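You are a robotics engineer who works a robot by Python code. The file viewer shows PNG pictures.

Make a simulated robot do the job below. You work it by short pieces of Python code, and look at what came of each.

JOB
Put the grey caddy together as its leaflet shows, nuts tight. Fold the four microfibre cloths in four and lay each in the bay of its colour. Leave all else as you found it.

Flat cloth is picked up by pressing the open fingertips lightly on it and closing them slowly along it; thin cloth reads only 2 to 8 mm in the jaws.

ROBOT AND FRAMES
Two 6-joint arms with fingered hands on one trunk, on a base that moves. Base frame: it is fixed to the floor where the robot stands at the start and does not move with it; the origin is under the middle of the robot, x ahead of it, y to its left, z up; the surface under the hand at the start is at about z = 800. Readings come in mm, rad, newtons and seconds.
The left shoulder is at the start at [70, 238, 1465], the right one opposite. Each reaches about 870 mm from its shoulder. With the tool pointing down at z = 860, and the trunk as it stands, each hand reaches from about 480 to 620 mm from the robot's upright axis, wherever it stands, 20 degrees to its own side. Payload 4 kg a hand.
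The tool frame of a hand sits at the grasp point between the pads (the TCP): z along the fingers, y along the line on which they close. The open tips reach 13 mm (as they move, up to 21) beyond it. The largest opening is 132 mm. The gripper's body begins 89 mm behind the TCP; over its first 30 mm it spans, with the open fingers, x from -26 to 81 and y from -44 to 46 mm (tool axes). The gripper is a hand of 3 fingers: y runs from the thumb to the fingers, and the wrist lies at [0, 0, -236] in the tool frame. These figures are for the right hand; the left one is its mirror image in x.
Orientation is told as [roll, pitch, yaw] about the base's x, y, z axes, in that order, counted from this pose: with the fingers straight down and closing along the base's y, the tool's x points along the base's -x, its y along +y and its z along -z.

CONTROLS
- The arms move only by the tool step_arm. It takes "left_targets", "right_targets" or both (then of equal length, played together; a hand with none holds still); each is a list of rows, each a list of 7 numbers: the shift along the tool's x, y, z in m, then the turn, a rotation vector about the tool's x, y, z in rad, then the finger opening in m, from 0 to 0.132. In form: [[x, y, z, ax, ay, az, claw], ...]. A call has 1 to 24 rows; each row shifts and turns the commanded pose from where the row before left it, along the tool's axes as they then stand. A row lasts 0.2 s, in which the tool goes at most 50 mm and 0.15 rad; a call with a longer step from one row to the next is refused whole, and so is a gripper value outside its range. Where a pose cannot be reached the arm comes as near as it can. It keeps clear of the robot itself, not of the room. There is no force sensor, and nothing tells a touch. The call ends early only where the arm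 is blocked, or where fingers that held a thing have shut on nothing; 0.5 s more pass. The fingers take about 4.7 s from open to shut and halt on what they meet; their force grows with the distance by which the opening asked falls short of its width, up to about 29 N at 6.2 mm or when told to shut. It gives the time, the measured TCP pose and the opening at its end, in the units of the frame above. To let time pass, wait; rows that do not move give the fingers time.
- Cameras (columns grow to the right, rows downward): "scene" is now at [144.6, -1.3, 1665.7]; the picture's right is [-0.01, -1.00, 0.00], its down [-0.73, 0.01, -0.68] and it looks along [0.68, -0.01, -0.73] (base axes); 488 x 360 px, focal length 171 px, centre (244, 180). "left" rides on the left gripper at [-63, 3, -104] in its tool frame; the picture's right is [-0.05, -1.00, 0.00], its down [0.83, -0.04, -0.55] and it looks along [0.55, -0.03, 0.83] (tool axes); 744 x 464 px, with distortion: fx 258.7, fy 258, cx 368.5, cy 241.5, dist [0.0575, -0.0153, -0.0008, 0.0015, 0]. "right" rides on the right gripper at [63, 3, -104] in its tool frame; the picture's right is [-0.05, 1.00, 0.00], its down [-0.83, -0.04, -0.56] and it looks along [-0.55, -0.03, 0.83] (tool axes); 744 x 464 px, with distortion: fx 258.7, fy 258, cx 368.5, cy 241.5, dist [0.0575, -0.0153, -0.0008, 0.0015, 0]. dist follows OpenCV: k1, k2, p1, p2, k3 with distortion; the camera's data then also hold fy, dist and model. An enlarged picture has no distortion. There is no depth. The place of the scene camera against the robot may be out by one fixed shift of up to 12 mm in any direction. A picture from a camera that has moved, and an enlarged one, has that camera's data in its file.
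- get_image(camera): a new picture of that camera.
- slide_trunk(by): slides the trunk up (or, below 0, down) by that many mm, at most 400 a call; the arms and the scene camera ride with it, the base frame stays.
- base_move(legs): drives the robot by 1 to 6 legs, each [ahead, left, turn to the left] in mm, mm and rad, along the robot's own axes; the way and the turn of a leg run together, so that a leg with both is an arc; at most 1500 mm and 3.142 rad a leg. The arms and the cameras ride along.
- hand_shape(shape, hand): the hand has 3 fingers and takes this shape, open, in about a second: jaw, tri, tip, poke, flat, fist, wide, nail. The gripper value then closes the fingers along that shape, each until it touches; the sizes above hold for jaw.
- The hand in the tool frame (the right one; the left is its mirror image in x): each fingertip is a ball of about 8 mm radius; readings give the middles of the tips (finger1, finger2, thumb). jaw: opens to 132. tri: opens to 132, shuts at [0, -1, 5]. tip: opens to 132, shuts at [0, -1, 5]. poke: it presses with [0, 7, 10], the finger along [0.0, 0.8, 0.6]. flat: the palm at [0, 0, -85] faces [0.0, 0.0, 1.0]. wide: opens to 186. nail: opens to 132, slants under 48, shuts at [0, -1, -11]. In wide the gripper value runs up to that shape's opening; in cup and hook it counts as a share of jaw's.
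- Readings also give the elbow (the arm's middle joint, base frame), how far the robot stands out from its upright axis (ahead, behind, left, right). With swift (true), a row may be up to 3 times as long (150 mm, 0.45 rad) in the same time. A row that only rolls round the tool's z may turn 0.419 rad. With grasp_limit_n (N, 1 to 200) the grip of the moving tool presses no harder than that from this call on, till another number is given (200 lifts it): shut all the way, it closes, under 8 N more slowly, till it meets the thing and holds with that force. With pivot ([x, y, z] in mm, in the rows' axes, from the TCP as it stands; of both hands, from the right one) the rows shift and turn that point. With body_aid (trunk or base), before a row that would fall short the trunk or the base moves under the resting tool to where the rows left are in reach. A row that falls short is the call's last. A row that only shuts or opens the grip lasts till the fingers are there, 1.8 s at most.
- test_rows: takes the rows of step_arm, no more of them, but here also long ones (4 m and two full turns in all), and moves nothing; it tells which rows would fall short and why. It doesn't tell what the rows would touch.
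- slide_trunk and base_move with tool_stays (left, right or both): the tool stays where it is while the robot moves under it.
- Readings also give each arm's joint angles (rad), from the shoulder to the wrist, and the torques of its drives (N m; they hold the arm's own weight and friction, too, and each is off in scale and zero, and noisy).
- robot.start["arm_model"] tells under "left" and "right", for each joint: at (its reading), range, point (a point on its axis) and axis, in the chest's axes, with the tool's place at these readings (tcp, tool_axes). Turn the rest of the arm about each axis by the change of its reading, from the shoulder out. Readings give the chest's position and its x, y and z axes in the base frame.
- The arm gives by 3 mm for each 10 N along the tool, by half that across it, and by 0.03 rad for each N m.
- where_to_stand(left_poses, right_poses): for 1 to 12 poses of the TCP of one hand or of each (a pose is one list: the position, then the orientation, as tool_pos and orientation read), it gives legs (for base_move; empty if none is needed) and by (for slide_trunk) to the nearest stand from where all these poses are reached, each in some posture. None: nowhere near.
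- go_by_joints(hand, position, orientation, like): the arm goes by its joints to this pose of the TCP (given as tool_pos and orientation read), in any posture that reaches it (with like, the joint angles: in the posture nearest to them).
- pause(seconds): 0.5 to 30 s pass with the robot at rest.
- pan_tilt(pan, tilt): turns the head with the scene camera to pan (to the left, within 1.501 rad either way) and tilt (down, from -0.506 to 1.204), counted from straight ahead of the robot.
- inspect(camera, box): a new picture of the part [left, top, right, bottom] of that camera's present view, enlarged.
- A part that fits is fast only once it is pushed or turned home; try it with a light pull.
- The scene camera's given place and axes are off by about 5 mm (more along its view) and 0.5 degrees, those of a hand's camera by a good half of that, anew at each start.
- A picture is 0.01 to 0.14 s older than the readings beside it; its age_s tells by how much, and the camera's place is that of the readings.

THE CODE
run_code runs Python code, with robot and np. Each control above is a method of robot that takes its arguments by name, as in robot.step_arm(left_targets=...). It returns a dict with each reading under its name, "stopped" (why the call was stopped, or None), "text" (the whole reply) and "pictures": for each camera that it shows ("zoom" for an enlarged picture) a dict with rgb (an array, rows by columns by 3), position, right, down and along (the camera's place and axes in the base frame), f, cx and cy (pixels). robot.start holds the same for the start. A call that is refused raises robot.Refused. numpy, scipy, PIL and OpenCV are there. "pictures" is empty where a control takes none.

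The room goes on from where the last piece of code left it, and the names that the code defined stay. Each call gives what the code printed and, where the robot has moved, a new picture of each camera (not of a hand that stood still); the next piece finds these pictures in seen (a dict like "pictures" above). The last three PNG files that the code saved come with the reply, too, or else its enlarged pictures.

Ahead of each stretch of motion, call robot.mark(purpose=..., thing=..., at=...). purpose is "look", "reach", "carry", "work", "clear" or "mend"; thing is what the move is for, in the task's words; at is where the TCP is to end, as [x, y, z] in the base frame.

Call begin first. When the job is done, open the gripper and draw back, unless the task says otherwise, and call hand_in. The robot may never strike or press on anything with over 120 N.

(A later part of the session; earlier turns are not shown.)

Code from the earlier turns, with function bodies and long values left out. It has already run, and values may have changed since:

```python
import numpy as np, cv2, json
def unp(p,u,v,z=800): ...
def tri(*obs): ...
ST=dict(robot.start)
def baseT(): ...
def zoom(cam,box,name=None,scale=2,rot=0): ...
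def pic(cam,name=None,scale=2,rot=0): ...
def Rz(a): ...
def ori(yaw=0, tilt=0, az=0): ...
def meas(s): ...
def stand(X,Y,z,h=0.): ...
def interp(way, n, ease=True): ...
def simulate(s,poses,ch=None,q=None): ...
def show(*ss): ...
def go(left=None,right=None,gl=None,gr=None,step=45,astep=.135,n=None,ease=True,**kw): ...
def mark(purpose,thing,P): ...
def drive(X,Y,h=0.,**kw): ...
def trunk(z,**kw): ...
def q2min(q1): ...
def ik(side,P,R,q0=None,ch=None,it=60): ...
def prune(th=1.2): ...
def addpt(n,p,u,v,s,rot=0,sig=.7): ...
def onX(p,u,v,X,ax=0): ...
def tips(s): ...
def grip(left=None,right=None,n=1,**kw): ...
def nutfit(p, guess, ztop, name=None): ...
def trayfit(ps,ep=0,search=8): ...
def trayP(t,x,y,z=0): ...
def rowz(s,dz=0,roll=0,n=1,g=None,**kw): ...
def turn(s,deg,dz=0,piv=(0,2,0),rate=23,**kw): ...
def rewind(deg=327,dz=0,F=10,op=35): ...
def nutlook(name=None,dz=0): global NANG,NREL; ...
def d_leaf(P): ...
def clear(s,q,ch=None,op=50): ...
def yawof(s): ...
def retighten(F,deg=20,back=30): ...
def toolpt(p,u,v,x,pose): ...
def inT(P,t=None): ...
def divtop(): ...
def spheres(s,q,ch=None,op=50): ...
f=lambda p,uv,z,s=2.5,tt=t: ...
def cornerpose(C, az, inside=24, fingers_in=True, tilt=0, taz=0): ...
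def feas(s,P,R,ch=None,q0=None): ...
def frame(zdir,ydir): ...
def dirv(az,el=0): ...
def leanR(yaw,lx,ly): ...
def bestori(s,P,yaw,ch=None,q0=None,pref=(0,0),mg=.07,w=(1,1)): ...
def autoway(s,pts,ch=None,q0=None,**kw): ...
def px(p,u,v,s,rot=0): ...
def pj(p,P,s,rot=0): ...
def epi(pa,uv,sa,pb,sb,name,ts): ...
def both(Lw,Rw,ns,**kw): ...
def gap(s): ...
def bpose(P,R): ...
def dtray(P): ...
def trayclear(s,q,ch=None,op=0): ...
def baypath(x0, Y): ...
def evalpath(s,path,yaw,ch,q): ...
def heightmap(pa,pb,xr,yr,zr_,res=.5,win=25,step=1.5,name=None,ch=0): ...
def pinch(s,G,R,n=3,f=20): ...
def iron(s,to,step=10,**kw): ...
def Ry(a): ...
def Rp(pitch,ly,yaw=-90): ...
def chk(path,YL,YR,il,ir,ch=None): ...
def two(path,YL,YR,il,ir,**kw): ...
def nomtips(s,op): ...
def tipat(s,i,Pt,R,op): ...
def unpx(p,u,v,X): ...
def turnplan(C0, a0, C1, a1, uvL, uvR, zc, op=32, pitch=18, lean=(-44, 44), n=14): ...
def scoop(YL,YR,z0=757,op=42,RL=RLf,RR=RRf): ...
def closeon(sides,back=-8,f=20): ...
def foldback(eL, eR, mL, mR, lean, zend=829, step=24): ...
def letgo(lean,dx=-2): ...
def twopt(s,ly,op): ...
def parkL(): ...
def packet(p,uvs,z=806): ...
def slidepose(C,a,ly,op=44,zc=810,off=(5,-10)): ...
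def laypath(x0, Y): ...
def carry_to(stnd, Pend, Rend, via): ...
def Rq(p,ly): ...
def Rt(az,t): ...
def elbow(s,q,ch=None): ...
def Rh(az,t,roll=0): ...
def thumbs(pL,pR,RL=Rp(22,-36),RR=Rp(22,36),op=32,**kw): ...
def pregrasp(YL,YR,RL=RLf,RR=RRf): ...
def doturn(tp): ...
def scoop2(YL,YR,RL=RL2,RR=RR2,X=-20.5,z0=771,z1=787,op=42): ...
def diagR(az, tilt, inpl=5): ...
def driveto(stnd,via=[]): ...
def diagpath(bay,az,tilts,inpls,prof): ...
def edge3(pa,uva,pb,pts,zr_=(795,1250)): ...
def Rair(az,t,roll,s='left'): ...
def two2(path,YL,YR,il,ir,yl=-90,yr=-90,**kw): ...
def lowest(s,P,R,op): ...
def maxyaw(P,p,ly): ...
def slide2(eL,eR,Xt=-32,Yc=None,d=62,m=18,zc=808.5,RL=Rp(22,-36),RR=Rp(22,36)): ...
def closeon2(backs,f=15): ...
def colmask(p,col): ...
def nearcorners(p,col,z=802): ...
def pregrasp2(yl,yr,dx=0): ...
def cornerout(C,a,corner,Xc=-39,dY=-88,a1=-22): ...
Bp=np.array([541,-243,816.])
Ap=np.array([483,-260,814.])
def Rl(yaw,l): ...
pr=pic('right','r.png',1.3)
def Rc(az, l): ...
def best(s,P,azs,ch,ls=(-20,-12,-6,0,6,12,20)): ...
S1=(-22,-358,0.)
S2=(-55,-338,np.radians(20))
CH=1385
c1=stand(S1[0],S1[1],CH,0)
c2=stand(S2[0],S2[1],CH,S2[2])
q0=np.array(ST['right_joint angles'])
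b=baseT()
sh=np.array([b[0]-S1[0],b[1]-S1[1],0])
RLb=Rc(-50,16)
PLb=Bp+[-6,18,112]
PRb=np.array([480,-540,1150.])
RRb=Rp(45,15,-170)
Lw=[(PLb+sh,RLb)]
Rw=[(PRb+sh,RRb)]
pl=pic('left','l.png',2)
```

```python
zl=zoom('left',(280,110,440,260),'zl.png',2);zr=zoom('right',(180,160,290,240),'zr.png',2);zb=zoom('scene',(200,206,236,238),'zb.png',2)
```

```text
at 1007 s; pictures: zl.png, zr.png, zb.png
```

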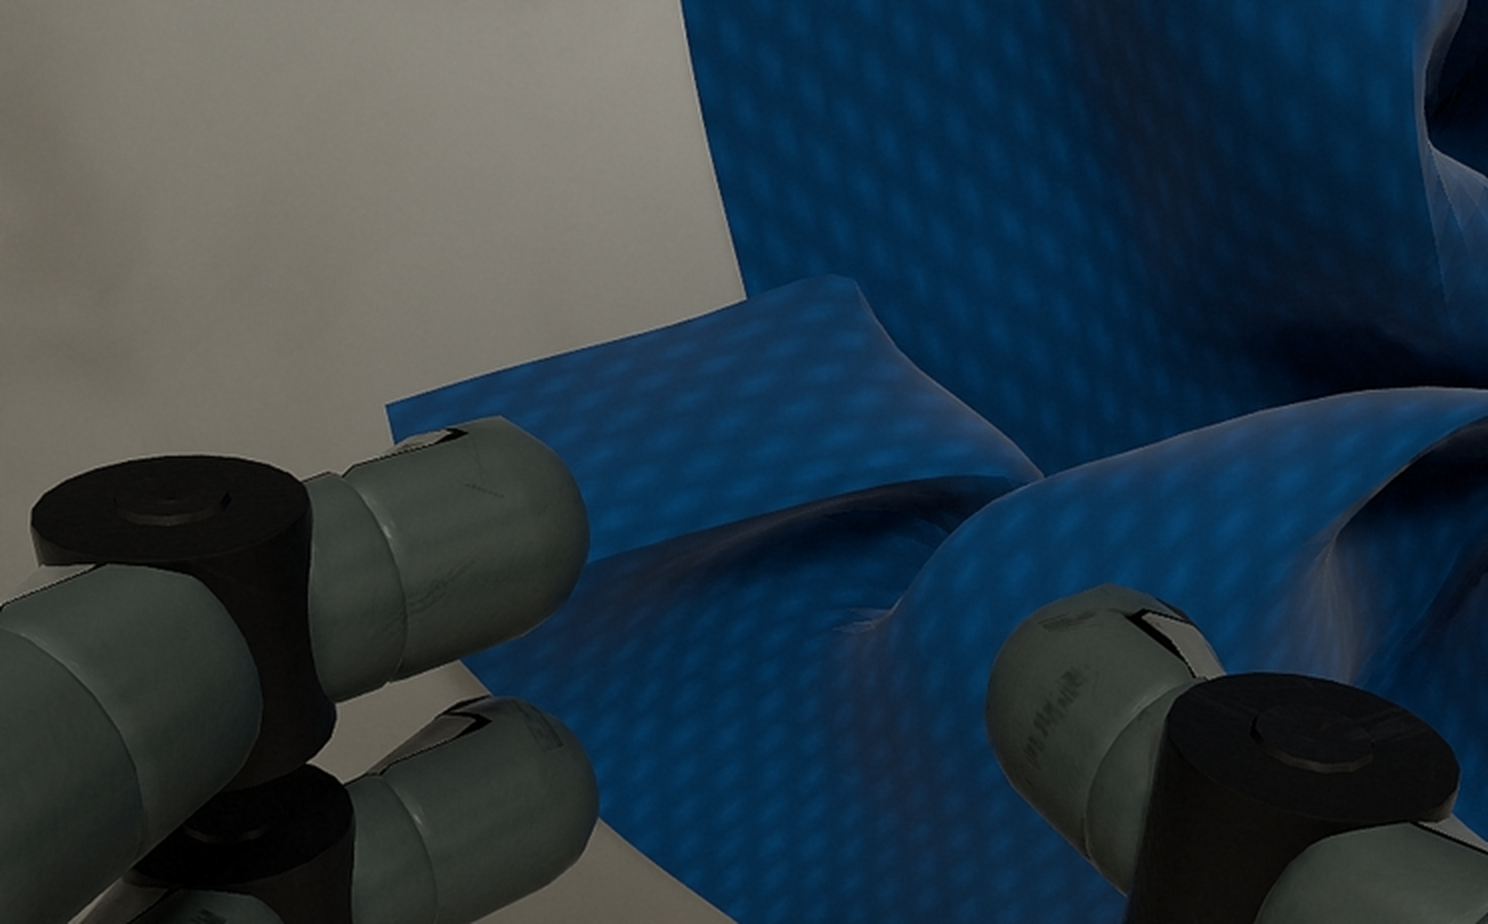

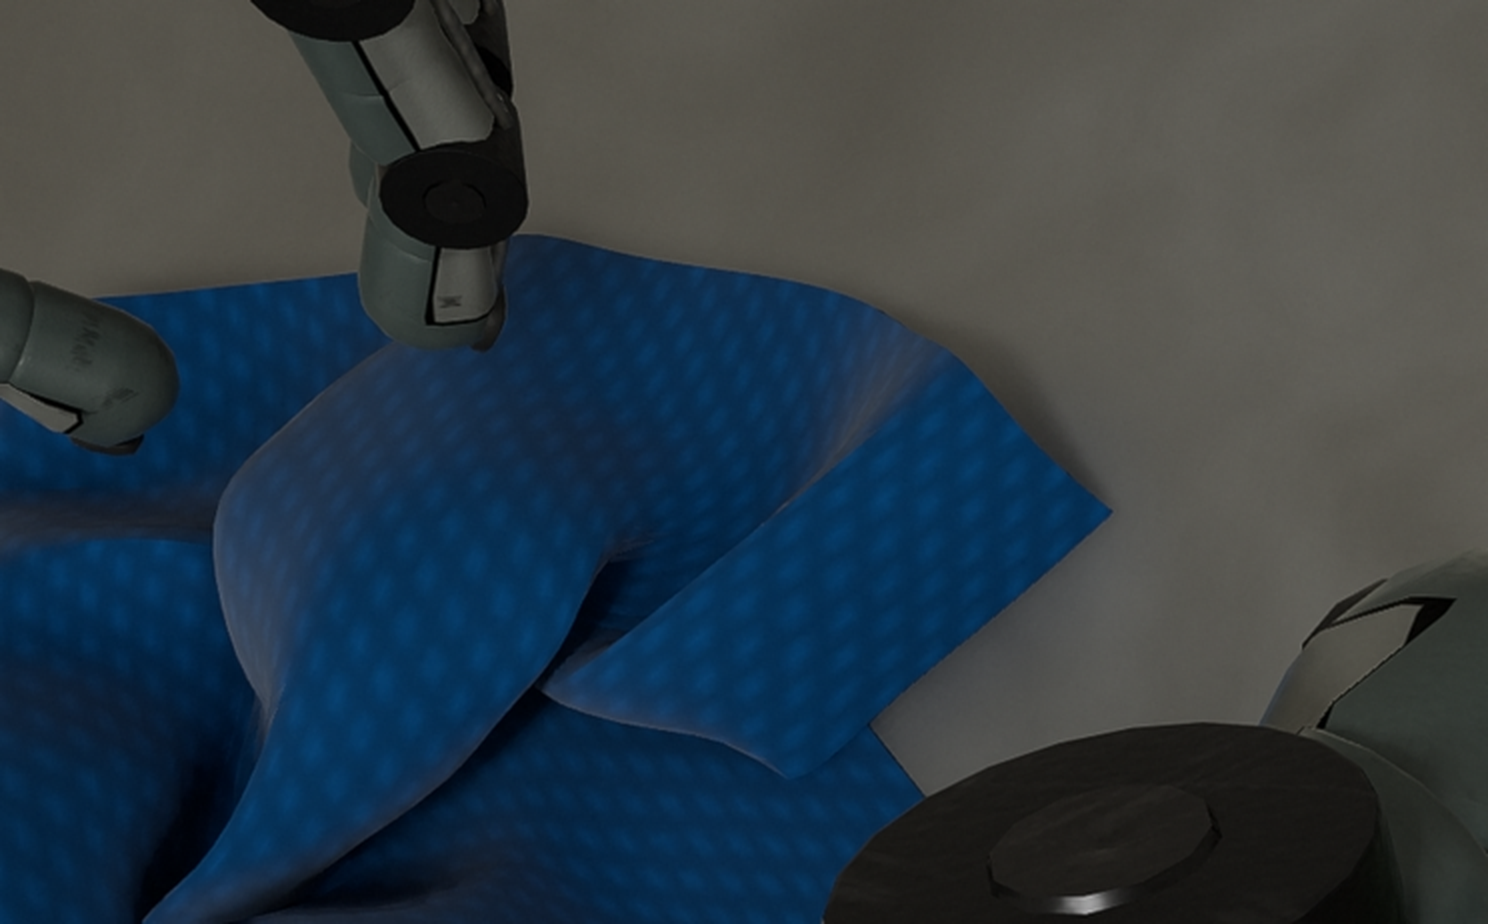

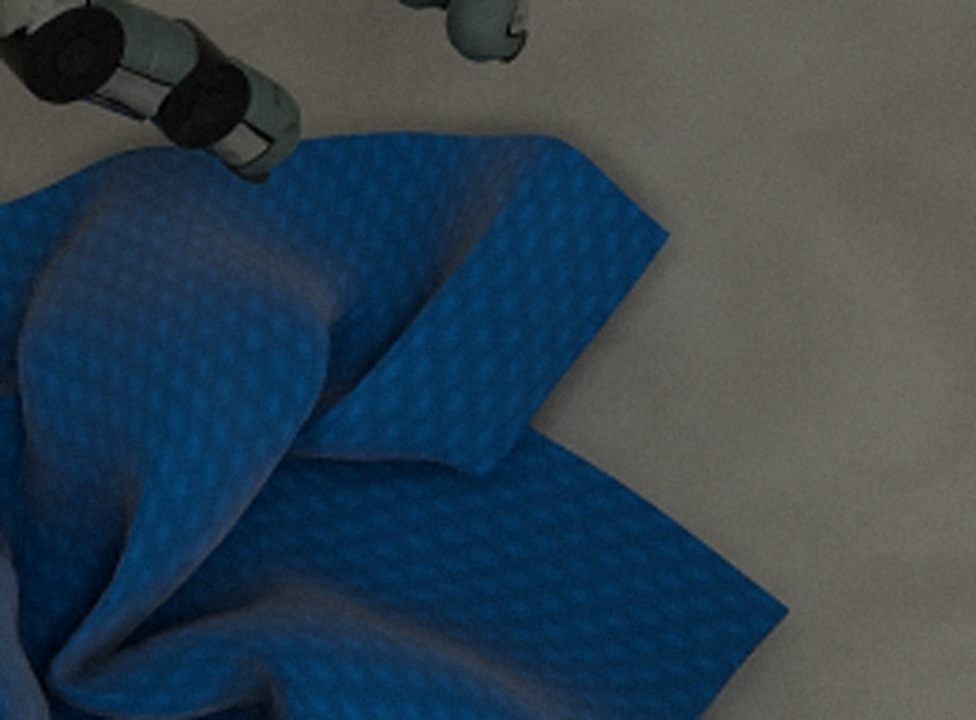

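```python
print('B',tri(px(zl,386,405,2),px(zr,1113,511,2)),tri(px(zl,386,405,2),px(zb,669,235,2)))
print('fold end',tri(px(zl,835,274,2),px(zr,792,778,2)),tri(px(zl,835,274,2),px(zb,484,474,2)))
print('cone tip',tri(px(zl,1040,478,2),px(zr,542,686,2)))
print('A',tri(px(pl,687,127,2),px(zb,789,610,2)),unp(*px(pl,687,127,2),802))
print('ridge',edge3(zr,(790,495),zl,[(585,562),(760,505),(900,476),(1000,476)]),edge3(zr,(850,440),zl,[(400,610),(585,562),(760,505),(900,476),(1000,476)]))
for z in(802,810,820): print(z,unp(*px(zr,948,348,2),z),unp(*px(zb,556,139,2),z))
print(tri(px(zr,948,348,2),px(zb,556,139,2)))
```

```text
B (array([ 557.3, -265.3,  802.9]), [1.2, 1.2]) (array([ 559.6, -265.8,  797.4]), [0.3, 0.3])
fold end (array([ 499.1, -231.1,  806.2]), [2.2, 2.2]) (array([ 500.8, -230.5,  798.8]), [0.8, 0.8])
cone tip (array([ 499.9, -193.3,  821.4]), [1.4, 1.4])
A (array([ 469.8, -296.8,  798.3]), [0.2, 0.2]) [ 470.3 -295.7  802. ]
ridge (array([ 539.6, -224.3,  825. ]), 1.4) (array([ 551.2, -230.4,  824.7]), 1.0)
802 [ 576.7 -224.5  802. ] [ 581.6 -238.5  802. ]
810 [ 574.6 -230.2  810. ] [ 576.8 -239.7  810. ]
820 [ 571.9 -237.3  820. ] [ 570.8 -241.2  820. ]
(array([ 569.7, -241.2,  824.1]), [1.3, 1.3])
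at 1007 s; pictures: none, as the robot has not moved
```

```python
G=np.array([555,-229.5,814.]);
print([[round(feas('left',G,Rc(az,l))[0],2) for l in(0,-5,-10,-15)] for az in(-105,-122)])
RG=Rc(-118,-9)
w=[(G+[-6,6,52],RG),(G+[0,0,26],RG)]
print(simulate('left',interp([meas('left')]+w+[(G,RG)],12))[:2])
mark('reach','blue cloth',G)
go(left=w,gl=32)
show('left');zl=zoom('left',(250,110,490,300),'zl.png',2);zr=zoom('right',(180,160,290,240),'zr.png',2)
print(pj(zl,tips('left')+[0,0,-32],2))
```

```text
[[0.07, 0.03, 0.01, -0.01], [0.07, 0.05, 0.03, 0.03]]
(0.03085283009764108, 0.00512979818047915)
left [ 554.5 -229.5  839.7] rpy [  0.    9.  151.8] grip 32.1 q [0.45, -0.19, 1.08, -0.11, -1.39, -1.98]
[[522. 243.]
 [530. 449.]
 [954. 375.]]
at 1010 s; pictures: scene, left, zl.png, zr.png
```

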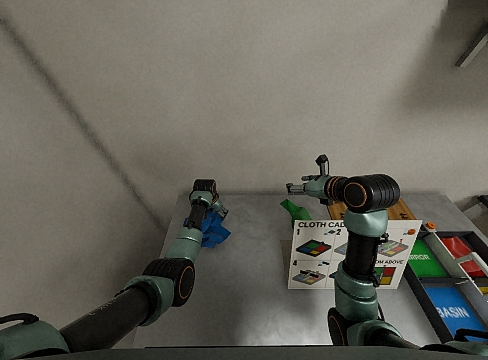

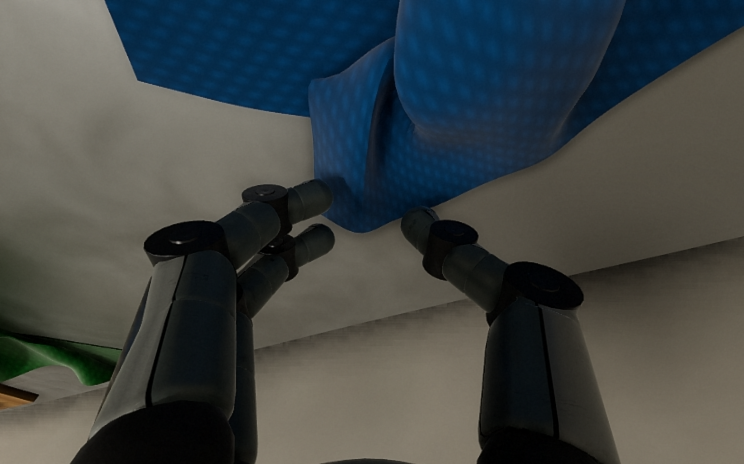

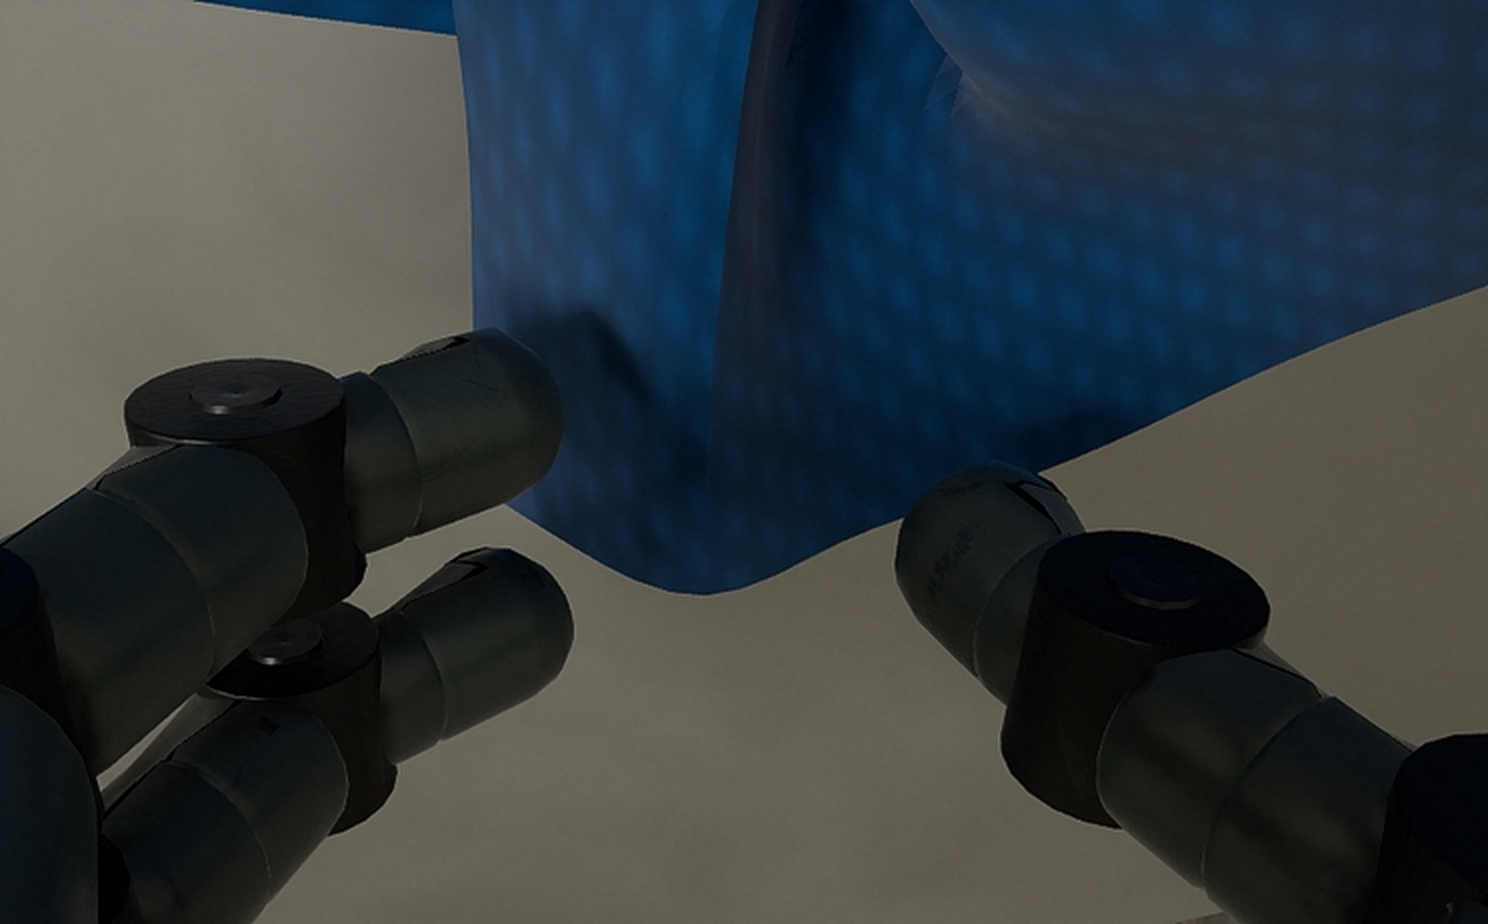

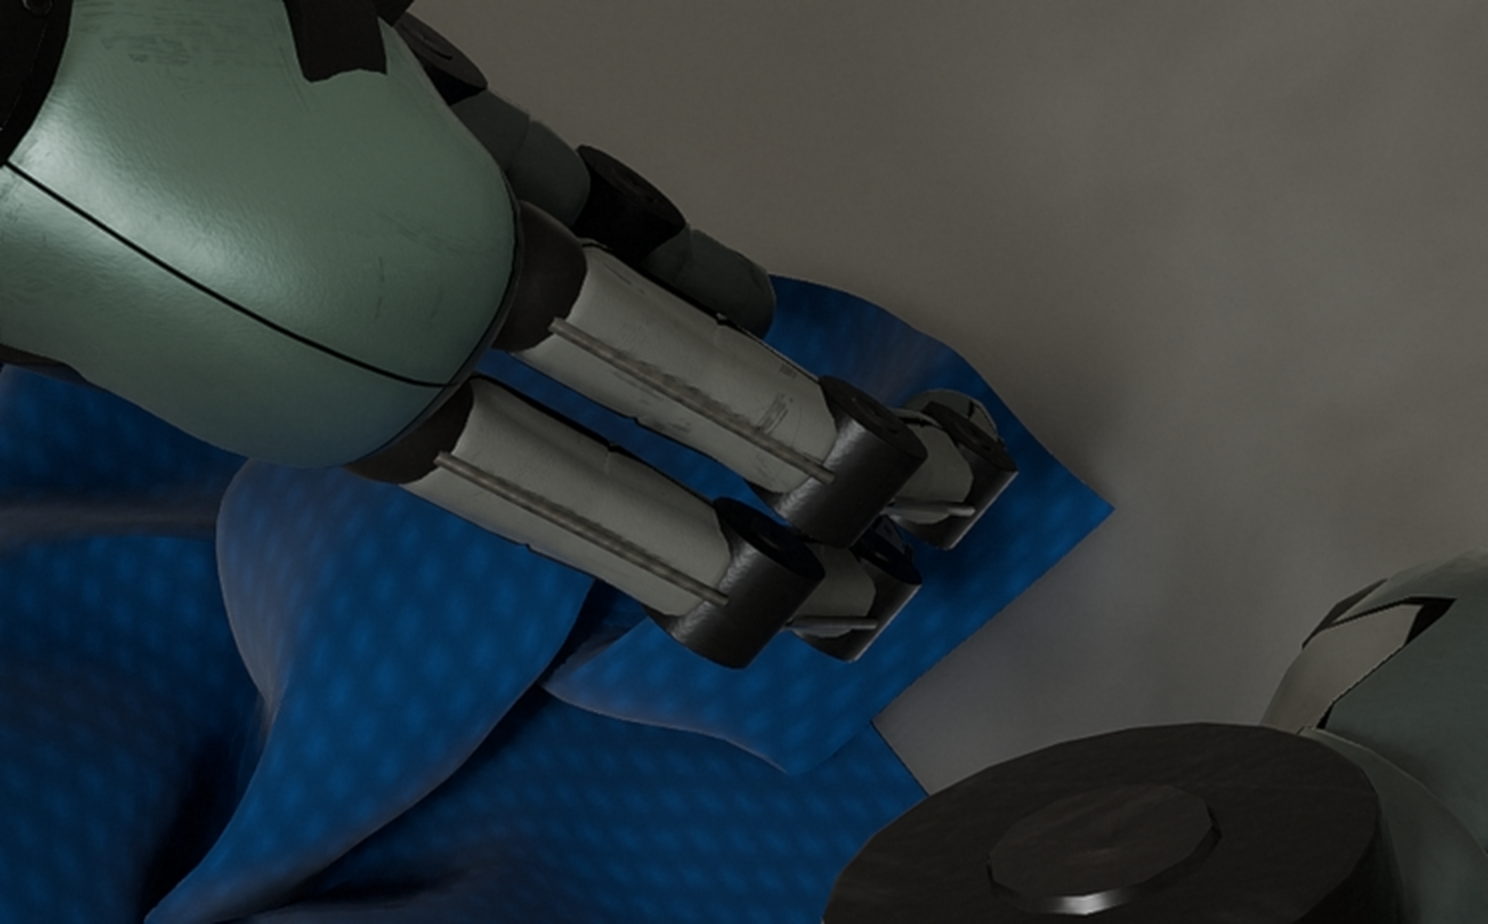

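```python
G=np.array([555,-228.5,814.])
pinch('left',G,RG)
mark('carry','blue cloth',G+[-8,8,40])
go(left=[(G+[-4,6,36],RG)],n=3);print(gap('left'))
```

```text
left pressed to 816.2 gap [16.8 17.5 12.2]
[16.8 17.6 12.2]
at 1014 s; pictures: scene, left
```

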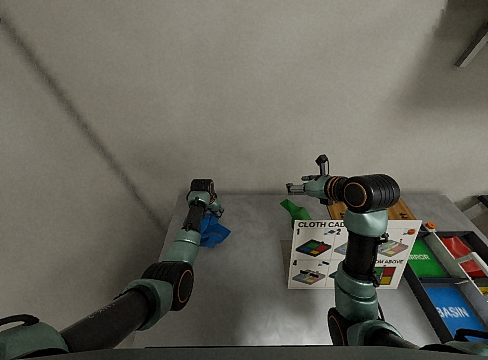

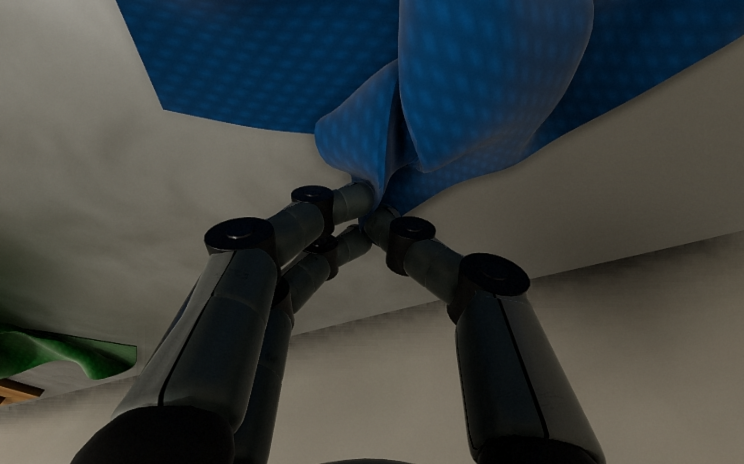

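```python
zr=zoom('right',(180,160,290,240),'zr.png',2);zl=zoom('left',(300,130,450,260),'zl.png',2)
```

```text
at 1014 s; pictures: zr.png, zl.png
```

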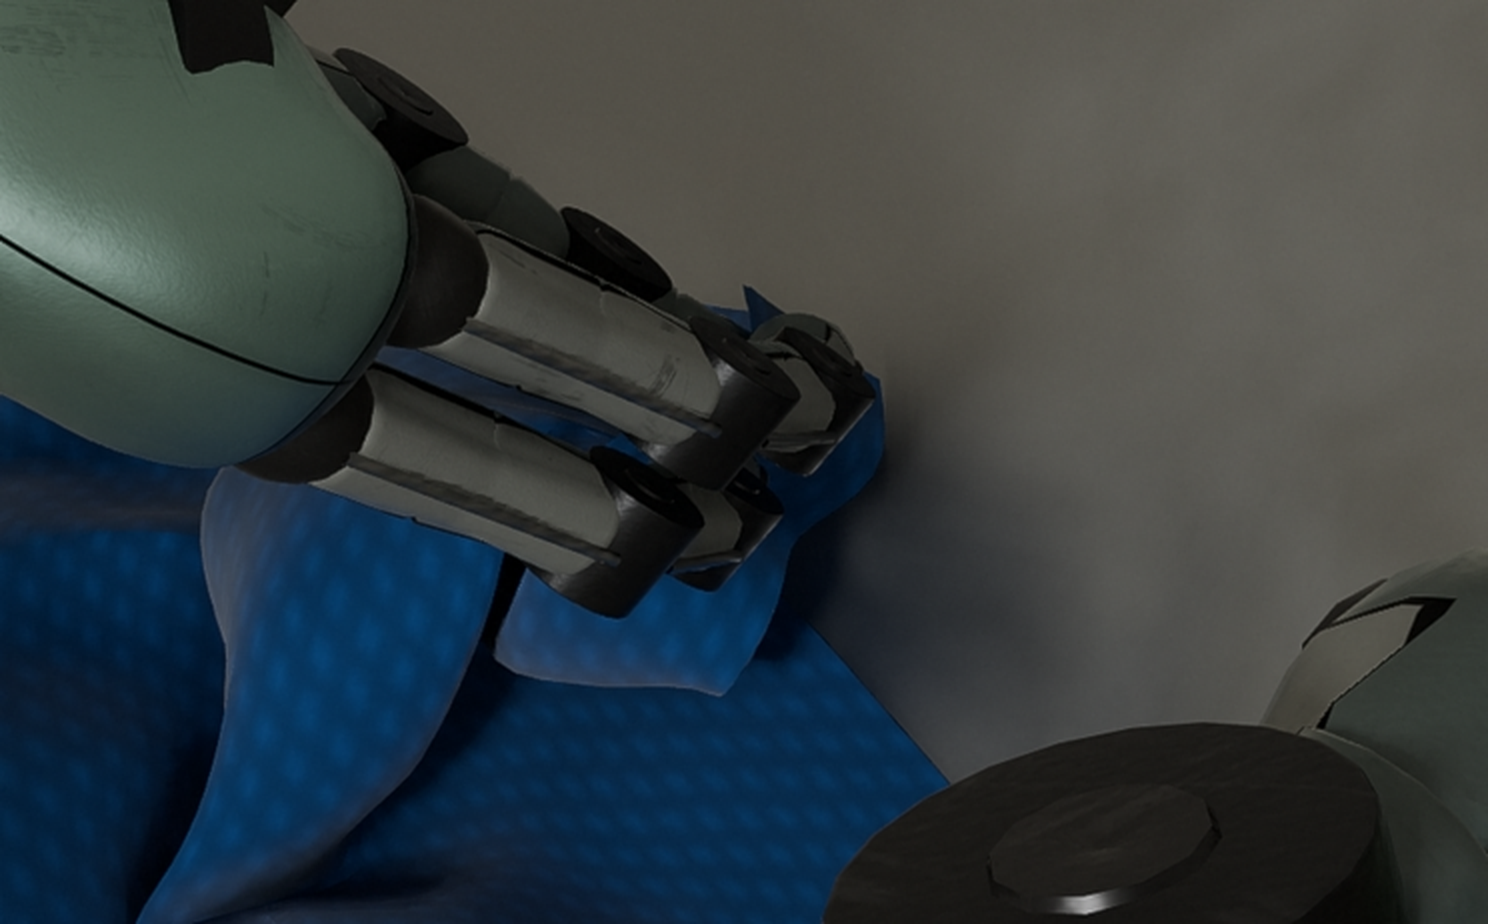

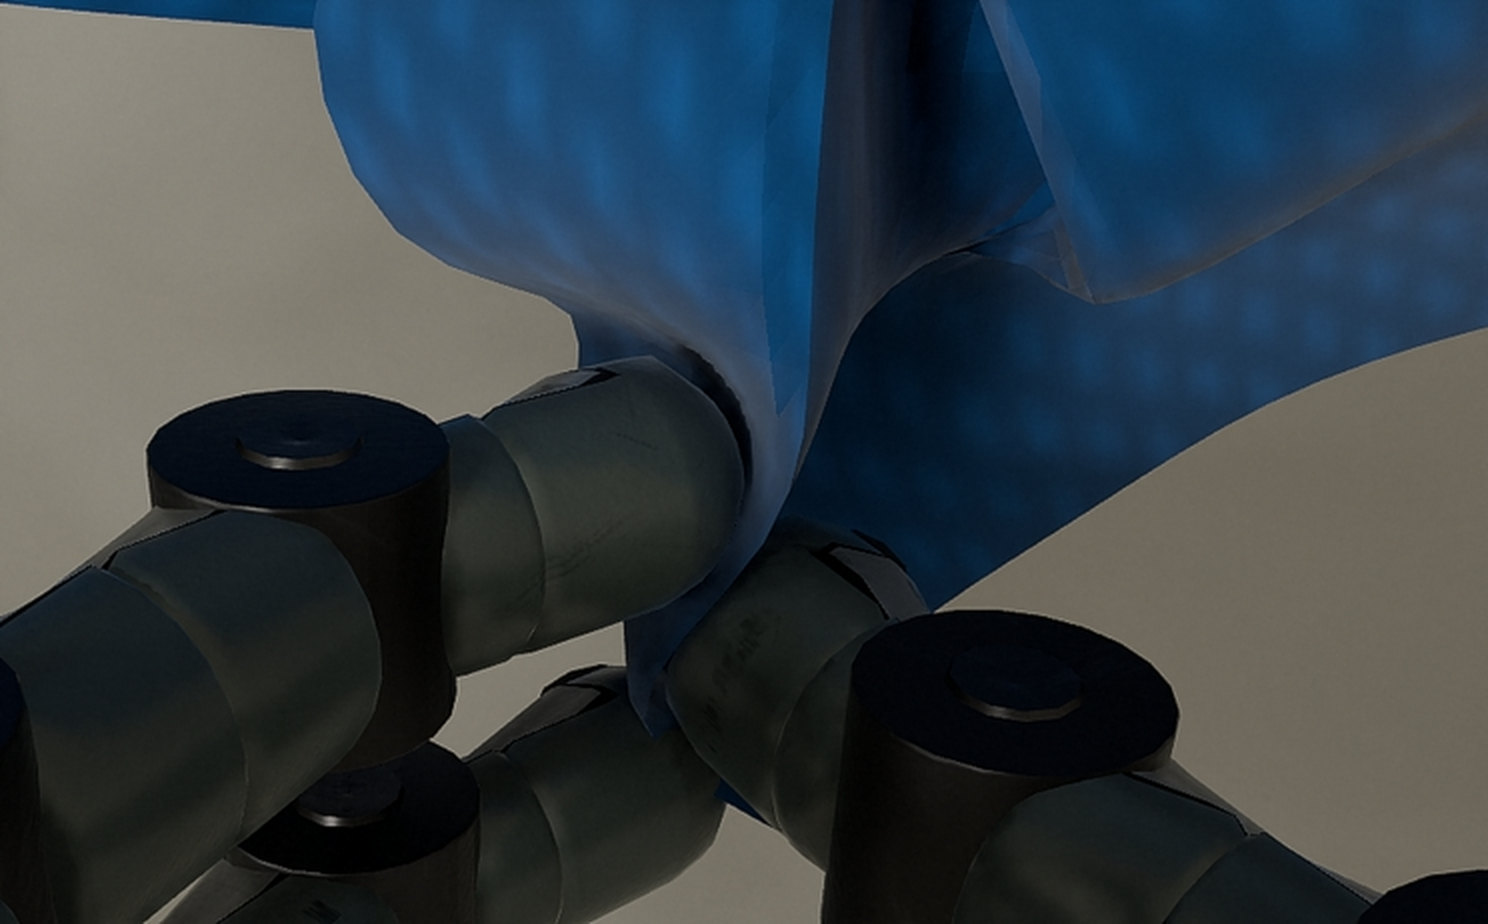

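```python
c2=stand(S2[0],S2[1],ST['chest position'][2],S2[2]);print(ST['chest position'])
for P in([515,-170,890],[505,-160,895]):
  for ly in(-40,-46,-52):
    for p in(0,12):
        R=Rz(np.radians(15))@Rp(p,ly,-160)
        print(P,ly,p,[round(feas('left',P,R,stand(S1[0]+(S2[0]-S1[0])*t,S1[1]+(S2[1]-S1[1])*t,1385,S2[2]*t))[0],2) for t in(0,.5,1)])
```

```text
[325.3, -49.8, 1385.0]
[515, -170, 890] -40 0 [0.39, 0.2, 0.11]
[515, -170, 890] -40 12 [0.39, 0.16, 0.02]
[515, -170, 890] -46 0 [0.42, 0.24, -0.05]
[515, -170, 890] -46 12 [0.43, 0.2, 0.07]
[515, -170, 890] -52 0 [0.44, 0.27, -0.13]
[515, -170, 890] -52 12 [0.45, 0.24, 0.12]
[505, -160, 895] -40 0 [0.42, 0.22, 0.1]
[505, -160, 895] -40 12 [0.43, 0.18, 0.03]
[505, -160, 895] -46 0 [0.45, 0.25, 0.14]
[505, -160, 895] -46 12 [0.46, 0.22, 0.07]
[505, -160, 895] -52 0 [0.48, 0.29, -0.04]
[505, -160, 895] -52 12 [0.49, 0.26, 0.12]
at 1014 s; pictures: none, as the robot has not moved
```

```python
PH=np.array([508,-165,893.]);RH=Rz(np.radians(15))@Rp(6,-47,-160)
mark('carry','blue cloth',PH)
go(left=[(PH,RH)],step=25,astep=.13);print(gap('left'))
mark('reach','blue cloth',Ap+[0,0,300])
drive(*S2,tool_stays='left');show();print(gap('left'))
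zb=zoom('scene',(235,195,315,255),'zb.png',2)
```

```text
[16.5 16.2 11.1]
base [-55.868, -339.34, 0.351]
left [ 509.1 -162.9  893.3] rpy [  46.6   -9.  -151.3] grip 0.0 q [0.67, -0.16, 0.66, 0.72, -1.31, -1.44]
right [ 476.7 -329.2 1149.3] rpy [  -5.3   46.5 -145.4] grip 40.1 q [0.12, 0.03, 2.42, 0.3, -1.74, 1.46]
[16.5 16.2 11.1]
at 1021 s; pictures: scene, right, left, zb.png
```

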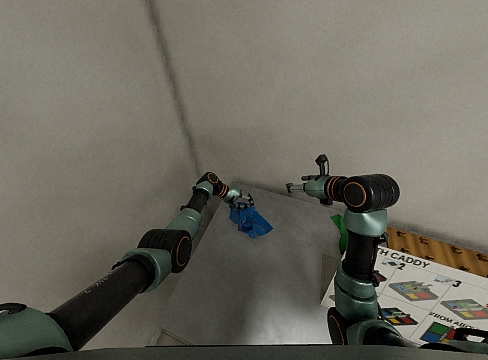

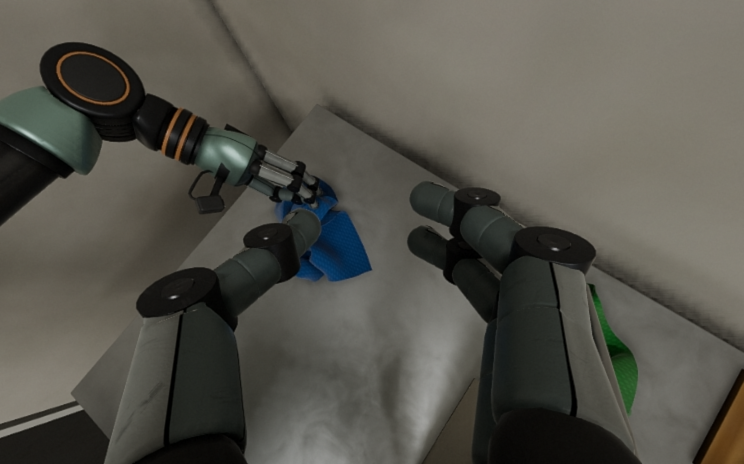

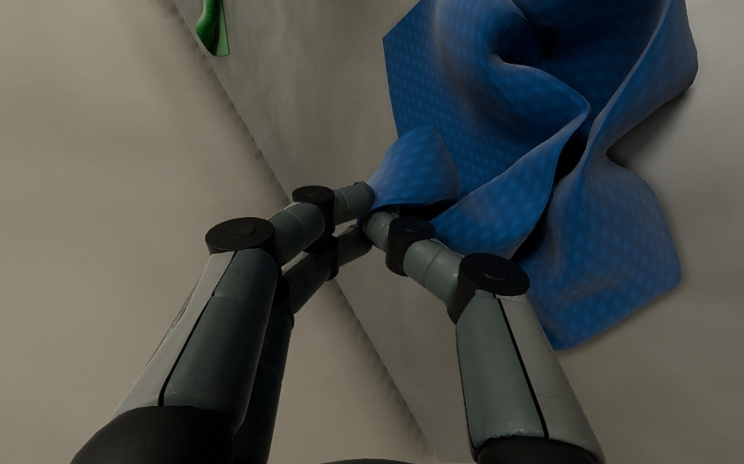

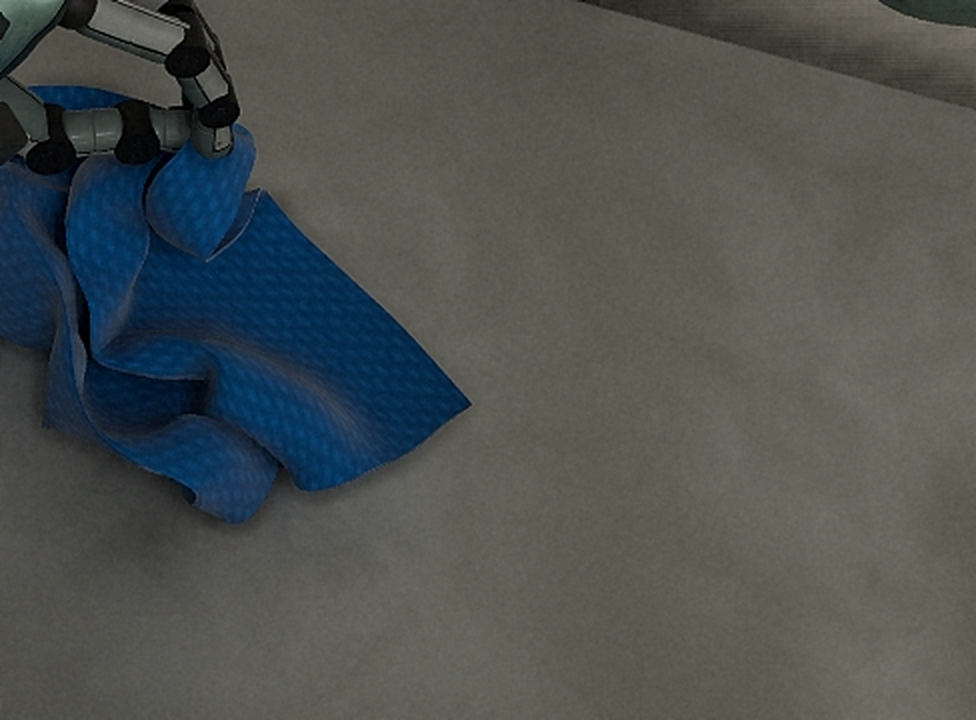

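```python
show();print(gap('left'),baseT())
pl=pic('left');pr=pic('right')
zr=zoom('right',(310,200,400,300),'zr.png',2)
A=unp(*px(zb,471,404,2),802);e1=unp(*px(zb,380,306,2),802);e2=unp(*px(zb,400,455,2),802)
print(A,e1,e2,np.degrees(np.arctan2(*(e1-A)[1::-1])),np.degrees(np.arctan2(*(e2-A)[1::-1])))
print(unp(pl,383,38,802),unp(pr,371.5,269.5,802))
for az in(-120,-105):
    print(az,[round(feas('right',A+[12,36,12],Rc(az,l))[0],2) for l in(0,5,9,13,18)],[round(feas('right',A+[12,26,60],Rc(az,l))[0],2) for l in(0,5,9,13,18)])
```

```text
left [ 509.1 -162.9  893.3] rpy [  46.6   -9.  -151.3] grip 0.0 q [0.67, -0.16, 0.66, 0.72, -1.31, -1.44]
right [ 476.7 -329.2 1149.3] rpy [  -5.3   46.5 -145.4] grip 40.1 q [0.12, 0.03, 2.42, 0.3, -1.74, 1.46]
[16.5 16.2 11.1] [ -55.9 -339.3    0.4]
[ 476.6 -295.2  802. ] [ 506.5 -249.7  802. ] [ 446.2 -273.7  802. ] 56.68493441208889 144.80545747989973
[ 477.9 -293.1  802. ] [ 476.  -294.8  802. ]
-120 [-0.11, 0.02, 0.06, 0.1, 0.15] [-0.26, -0.0, 0.04, 0.08, 0.13]
-105 [-0.11, 0.02, 0.06, 0.1, 0.17] [-0.26, -0.0, 0.04, 0.08, 0.13]
at 1021 s; pictures: zr.png
```

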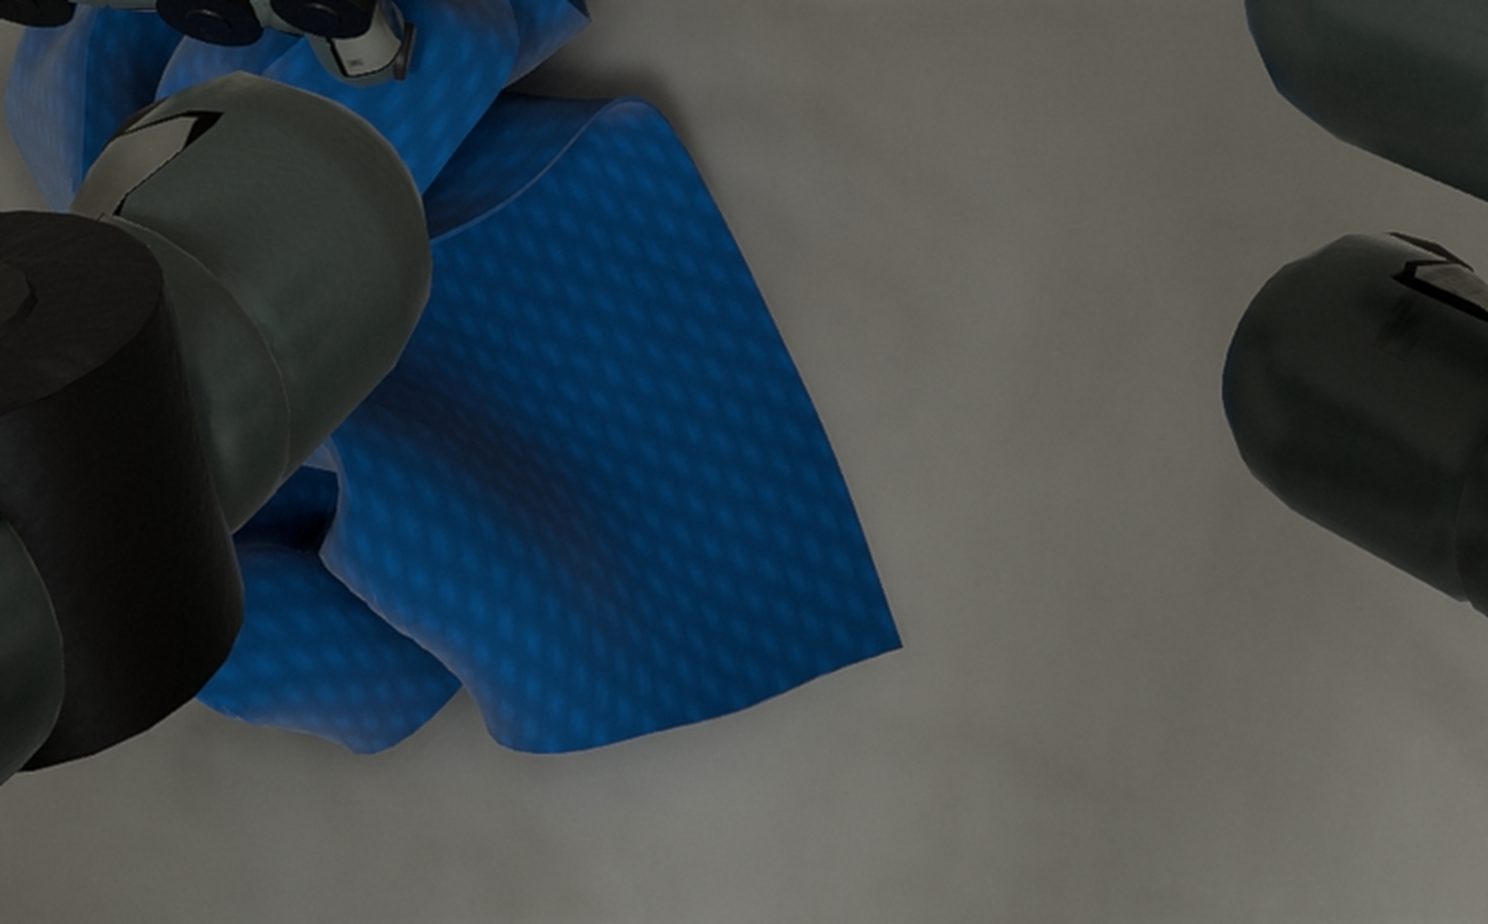

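```python
A=np.array([476.5,-294.5,802]);GA=A+dirv(57)*37+dirv(145)*19;GA[2]=814;RA=Rc(-120,8)
def hh(qL,qR,opL=0,opR=42,ch=None):
    a=spheres('left',qL,ch,opL);b=spheres('right',qR,ch,opR)
    return min((round(np.linalg.norm(p-q)-r-s),n,m) for p,r,n in a for q,s,m in b)
w=[(GA+[5,-40,150],Rc(-105,20)),(GA+[0,-8,60],Rc(-118,12)),(GA+[0,0,22],RA)]
ps=interp([meas('right')]+w+[(GA,RA)],14);r=simulate('right',ps);print(r[:2],[hh(ST['left_joint angles'],q)[0] for q in r[2]],[clear('right',q) for q in r[2][::3]])
if r[0]<3 and min(hh(ST['left_joint angles'],q)[0] for q in r[2])>6:
    mark('reach','blue cloth',GA);go(right=w,gr=42);show('right')
    zr=zoom('right',(250,110,490,300),'zr.png',2);print(pj(zr,tips('right')+[0,0,-29],2))
```

```text
(39.33625074999218, -0.01999999999999999) [211, 195, 178, 165, 148, 127, 110, 95, 83, 73, 58, 34, 21, 34] ['leaflet 133 (fore195) wall 185 (finger)', 'leaflet 138 (fore195) wall 169 (cam)', 'leaflet 125 (fore225) wall 121 (cam)', 'leaflet 99 (fore255) wall 89 (cam)', 'leaflet 129 (fore225) wall 128 (cam)']
at 1021 s; pictures: none, as the robot has not moved
```

```python
def errs(s,ps,ch=None):
    q=None;o=[]
    for P,R in ps:
        q,e,m=ik(s,P,R,q,ch);o.append((round(e),round(m,2)))
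    return o
print(errs('right',ps))
w=[(GA+[15,-65,170],Rp(18,12,-175)),(GA+[2,-22,70],Rc(-112,13)),(GA+[0,0,22],RA)]
ps=interp([meas('right')]+w+[(GA,RA)],14);print(errs('right',ps));r=simulate('right',ps);print([hh(ST['left_joint angles'],q)[0] for q in r[2]],[clear('right',q) for q in r[2][::3]])
```

```text
[(0, 0.12), (0, 0.03), (0, -0.02), (9, -0.02), (13, -0.02), (24, -0.01), (34, 0.0), (39, 0.0), (39, 0.0), (31, 0.0), (0, 0.05), (0, 0.05), (0, 0.01), (0, 0.02)]
[(0, 0.13), (0, 0.05), (0, 0.01), (0, -0.01), (0, -0.02), (0, -0.02), (6, -0.02), (7, -0.02), (0, -0.02), (0, 0.01), (0, 0.04), (0, 0.05), (0, 0.01), (0, 0.02)]
[206, 181, 157, 137, 120, 108, 99, 87, 70, 59, 46, 35, 21, 34] ['leaflet 134 (fore195) wall 184 (finger)', 'leaflet 141 (fore195) wall 175 (cam)', 'leaflet 125 (fore195) wall 141 (cam)', 'leaflet 118 (fore195) wall 122 (cam)', 'leaflet 130 (fore225) wall 129 (cam)']
at 1021 s; pictures: none, as the robot has not moved
```

```python
RA=Rc(-118,10)
w=[(GA+[28,-80,170],Rz(np.radians(20))@Rp(16,12,-195)),(GA+[10,-28,70],Rc(-112,14)),(GA+[0,-2,22],RA)]
ps=interp([meas('right')]+w+[(GA,RA)],14);print(errs('right',ps));r=simulate('right',ps);dm=min(hh(ST['left_joint angles'],q)[0] for q in r[2]);print(dm,[clear('right',q) for q in r[2][::3]])
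if r[0]<2 and dm>6:
    mark('reach','blue cloth',GA);go(right=w,gr=42);show('right')
    zr=zoom('right',(250,110,490,300),'zr.png',2);print(pj(zr,tips('right')+[0,2,-29],2))
```

```text
[(0, 0.15), (0, 0.15), (0, 0.14), (0, 0.15), (0, 0.16), (0, 0.17), (0, 0.13), (0, 0.1), (0, 0.08), (0, 0.08), (0, 0.09), (0, 0.08), (0, 0.03), (0, 0.04)]
23 ['leaflet 126 (fore195) wall 182 (finger)', 'leaflet 100 (fore195) wall 160 (cam)', 'leaflet 78 (fore195) wall 120 (cam)', 'leaflet 97 (fore195) wall 108 (cam)', 'leaflet 124 (fore225) wall 124 (cam)']
right [ 481.1 -254.9  835.9] rpy [  0.1 -10.1 152. ] grip 40.1 q [0.51, -0.19, 0.98, -0.02, -1.6, 2.51]
[[969. 279.]
 [957. 473.]
 [438. 406.]]
at 1024 s; pictures: scene, right, zr.png
```

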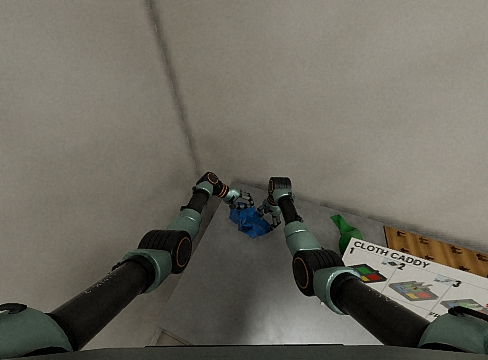

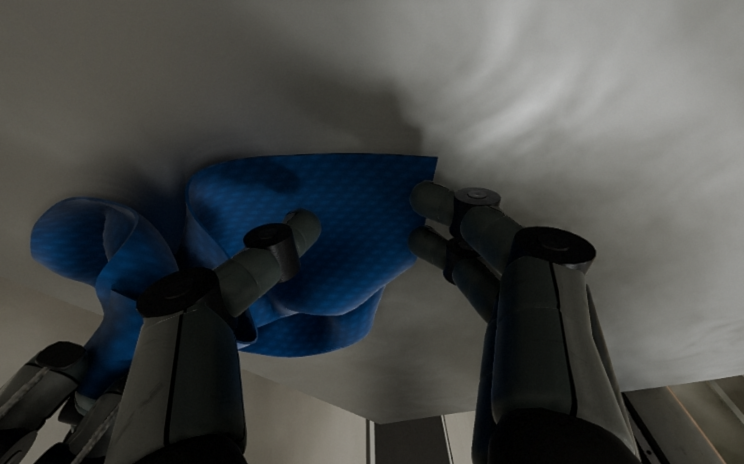

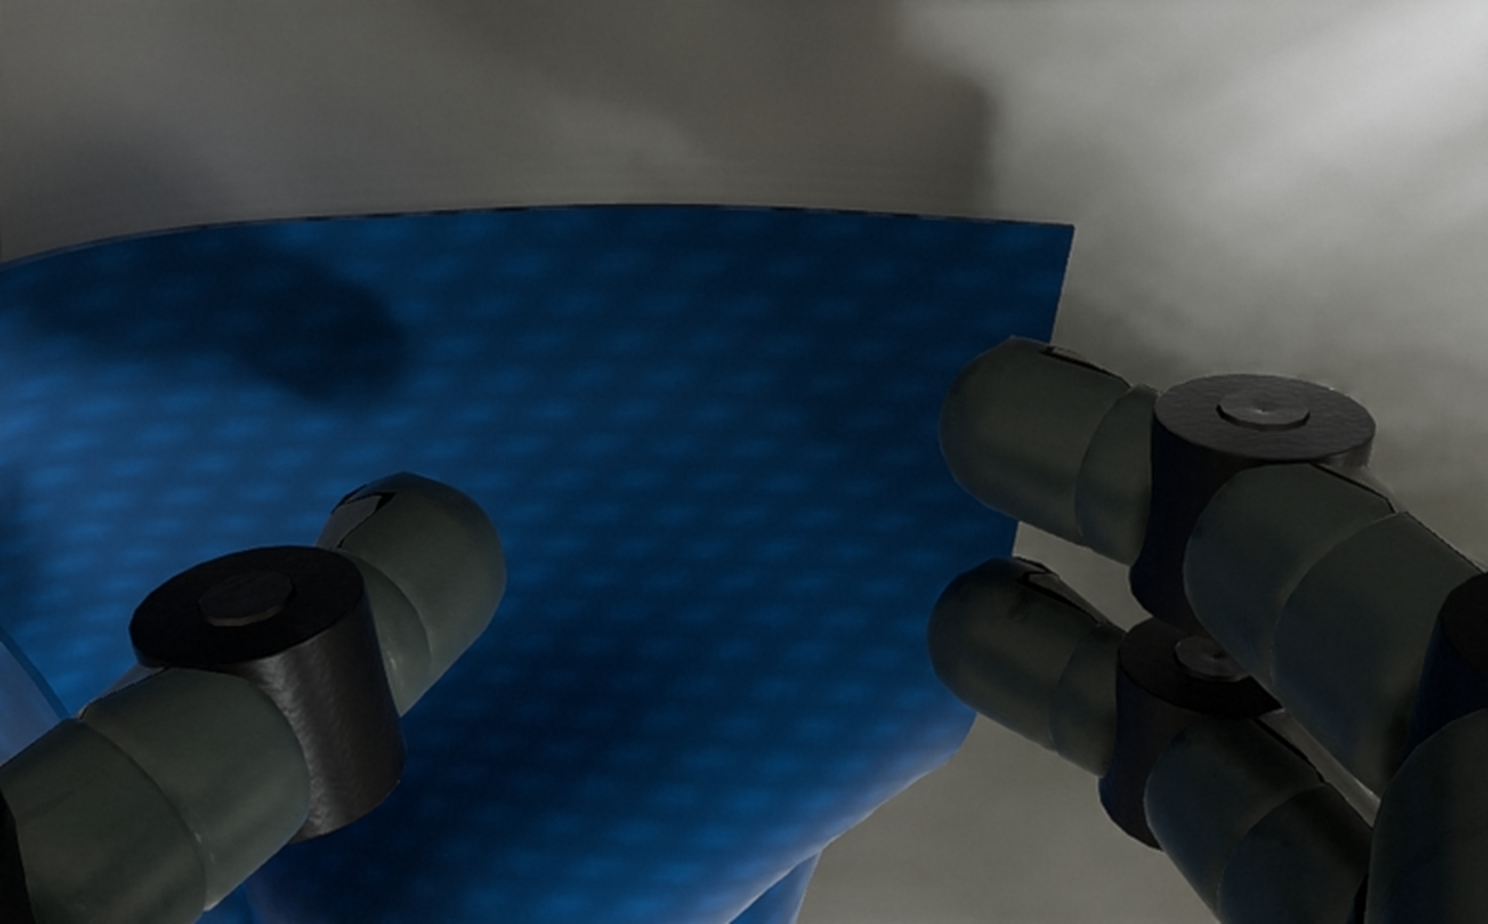

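```python
pinch('right',GA+dirv(145)*1,RA)
mark('carry','blue cloth',GA+[0,-15,40])
go(right=[(GA+[2,-14,40],Rc(-116,13))],n=3);print(gap('right'),gap('left'))
zr=zoom('right',(280,130,450,270),'zr.png',2)
```

```text
right pressed to 816.8 gap [12.1 12.8  4. ]
[15.4 15.4  9.4] [16.5 16.2 11.1]
at 1029 s; pictures: scene, right, zr.png
```

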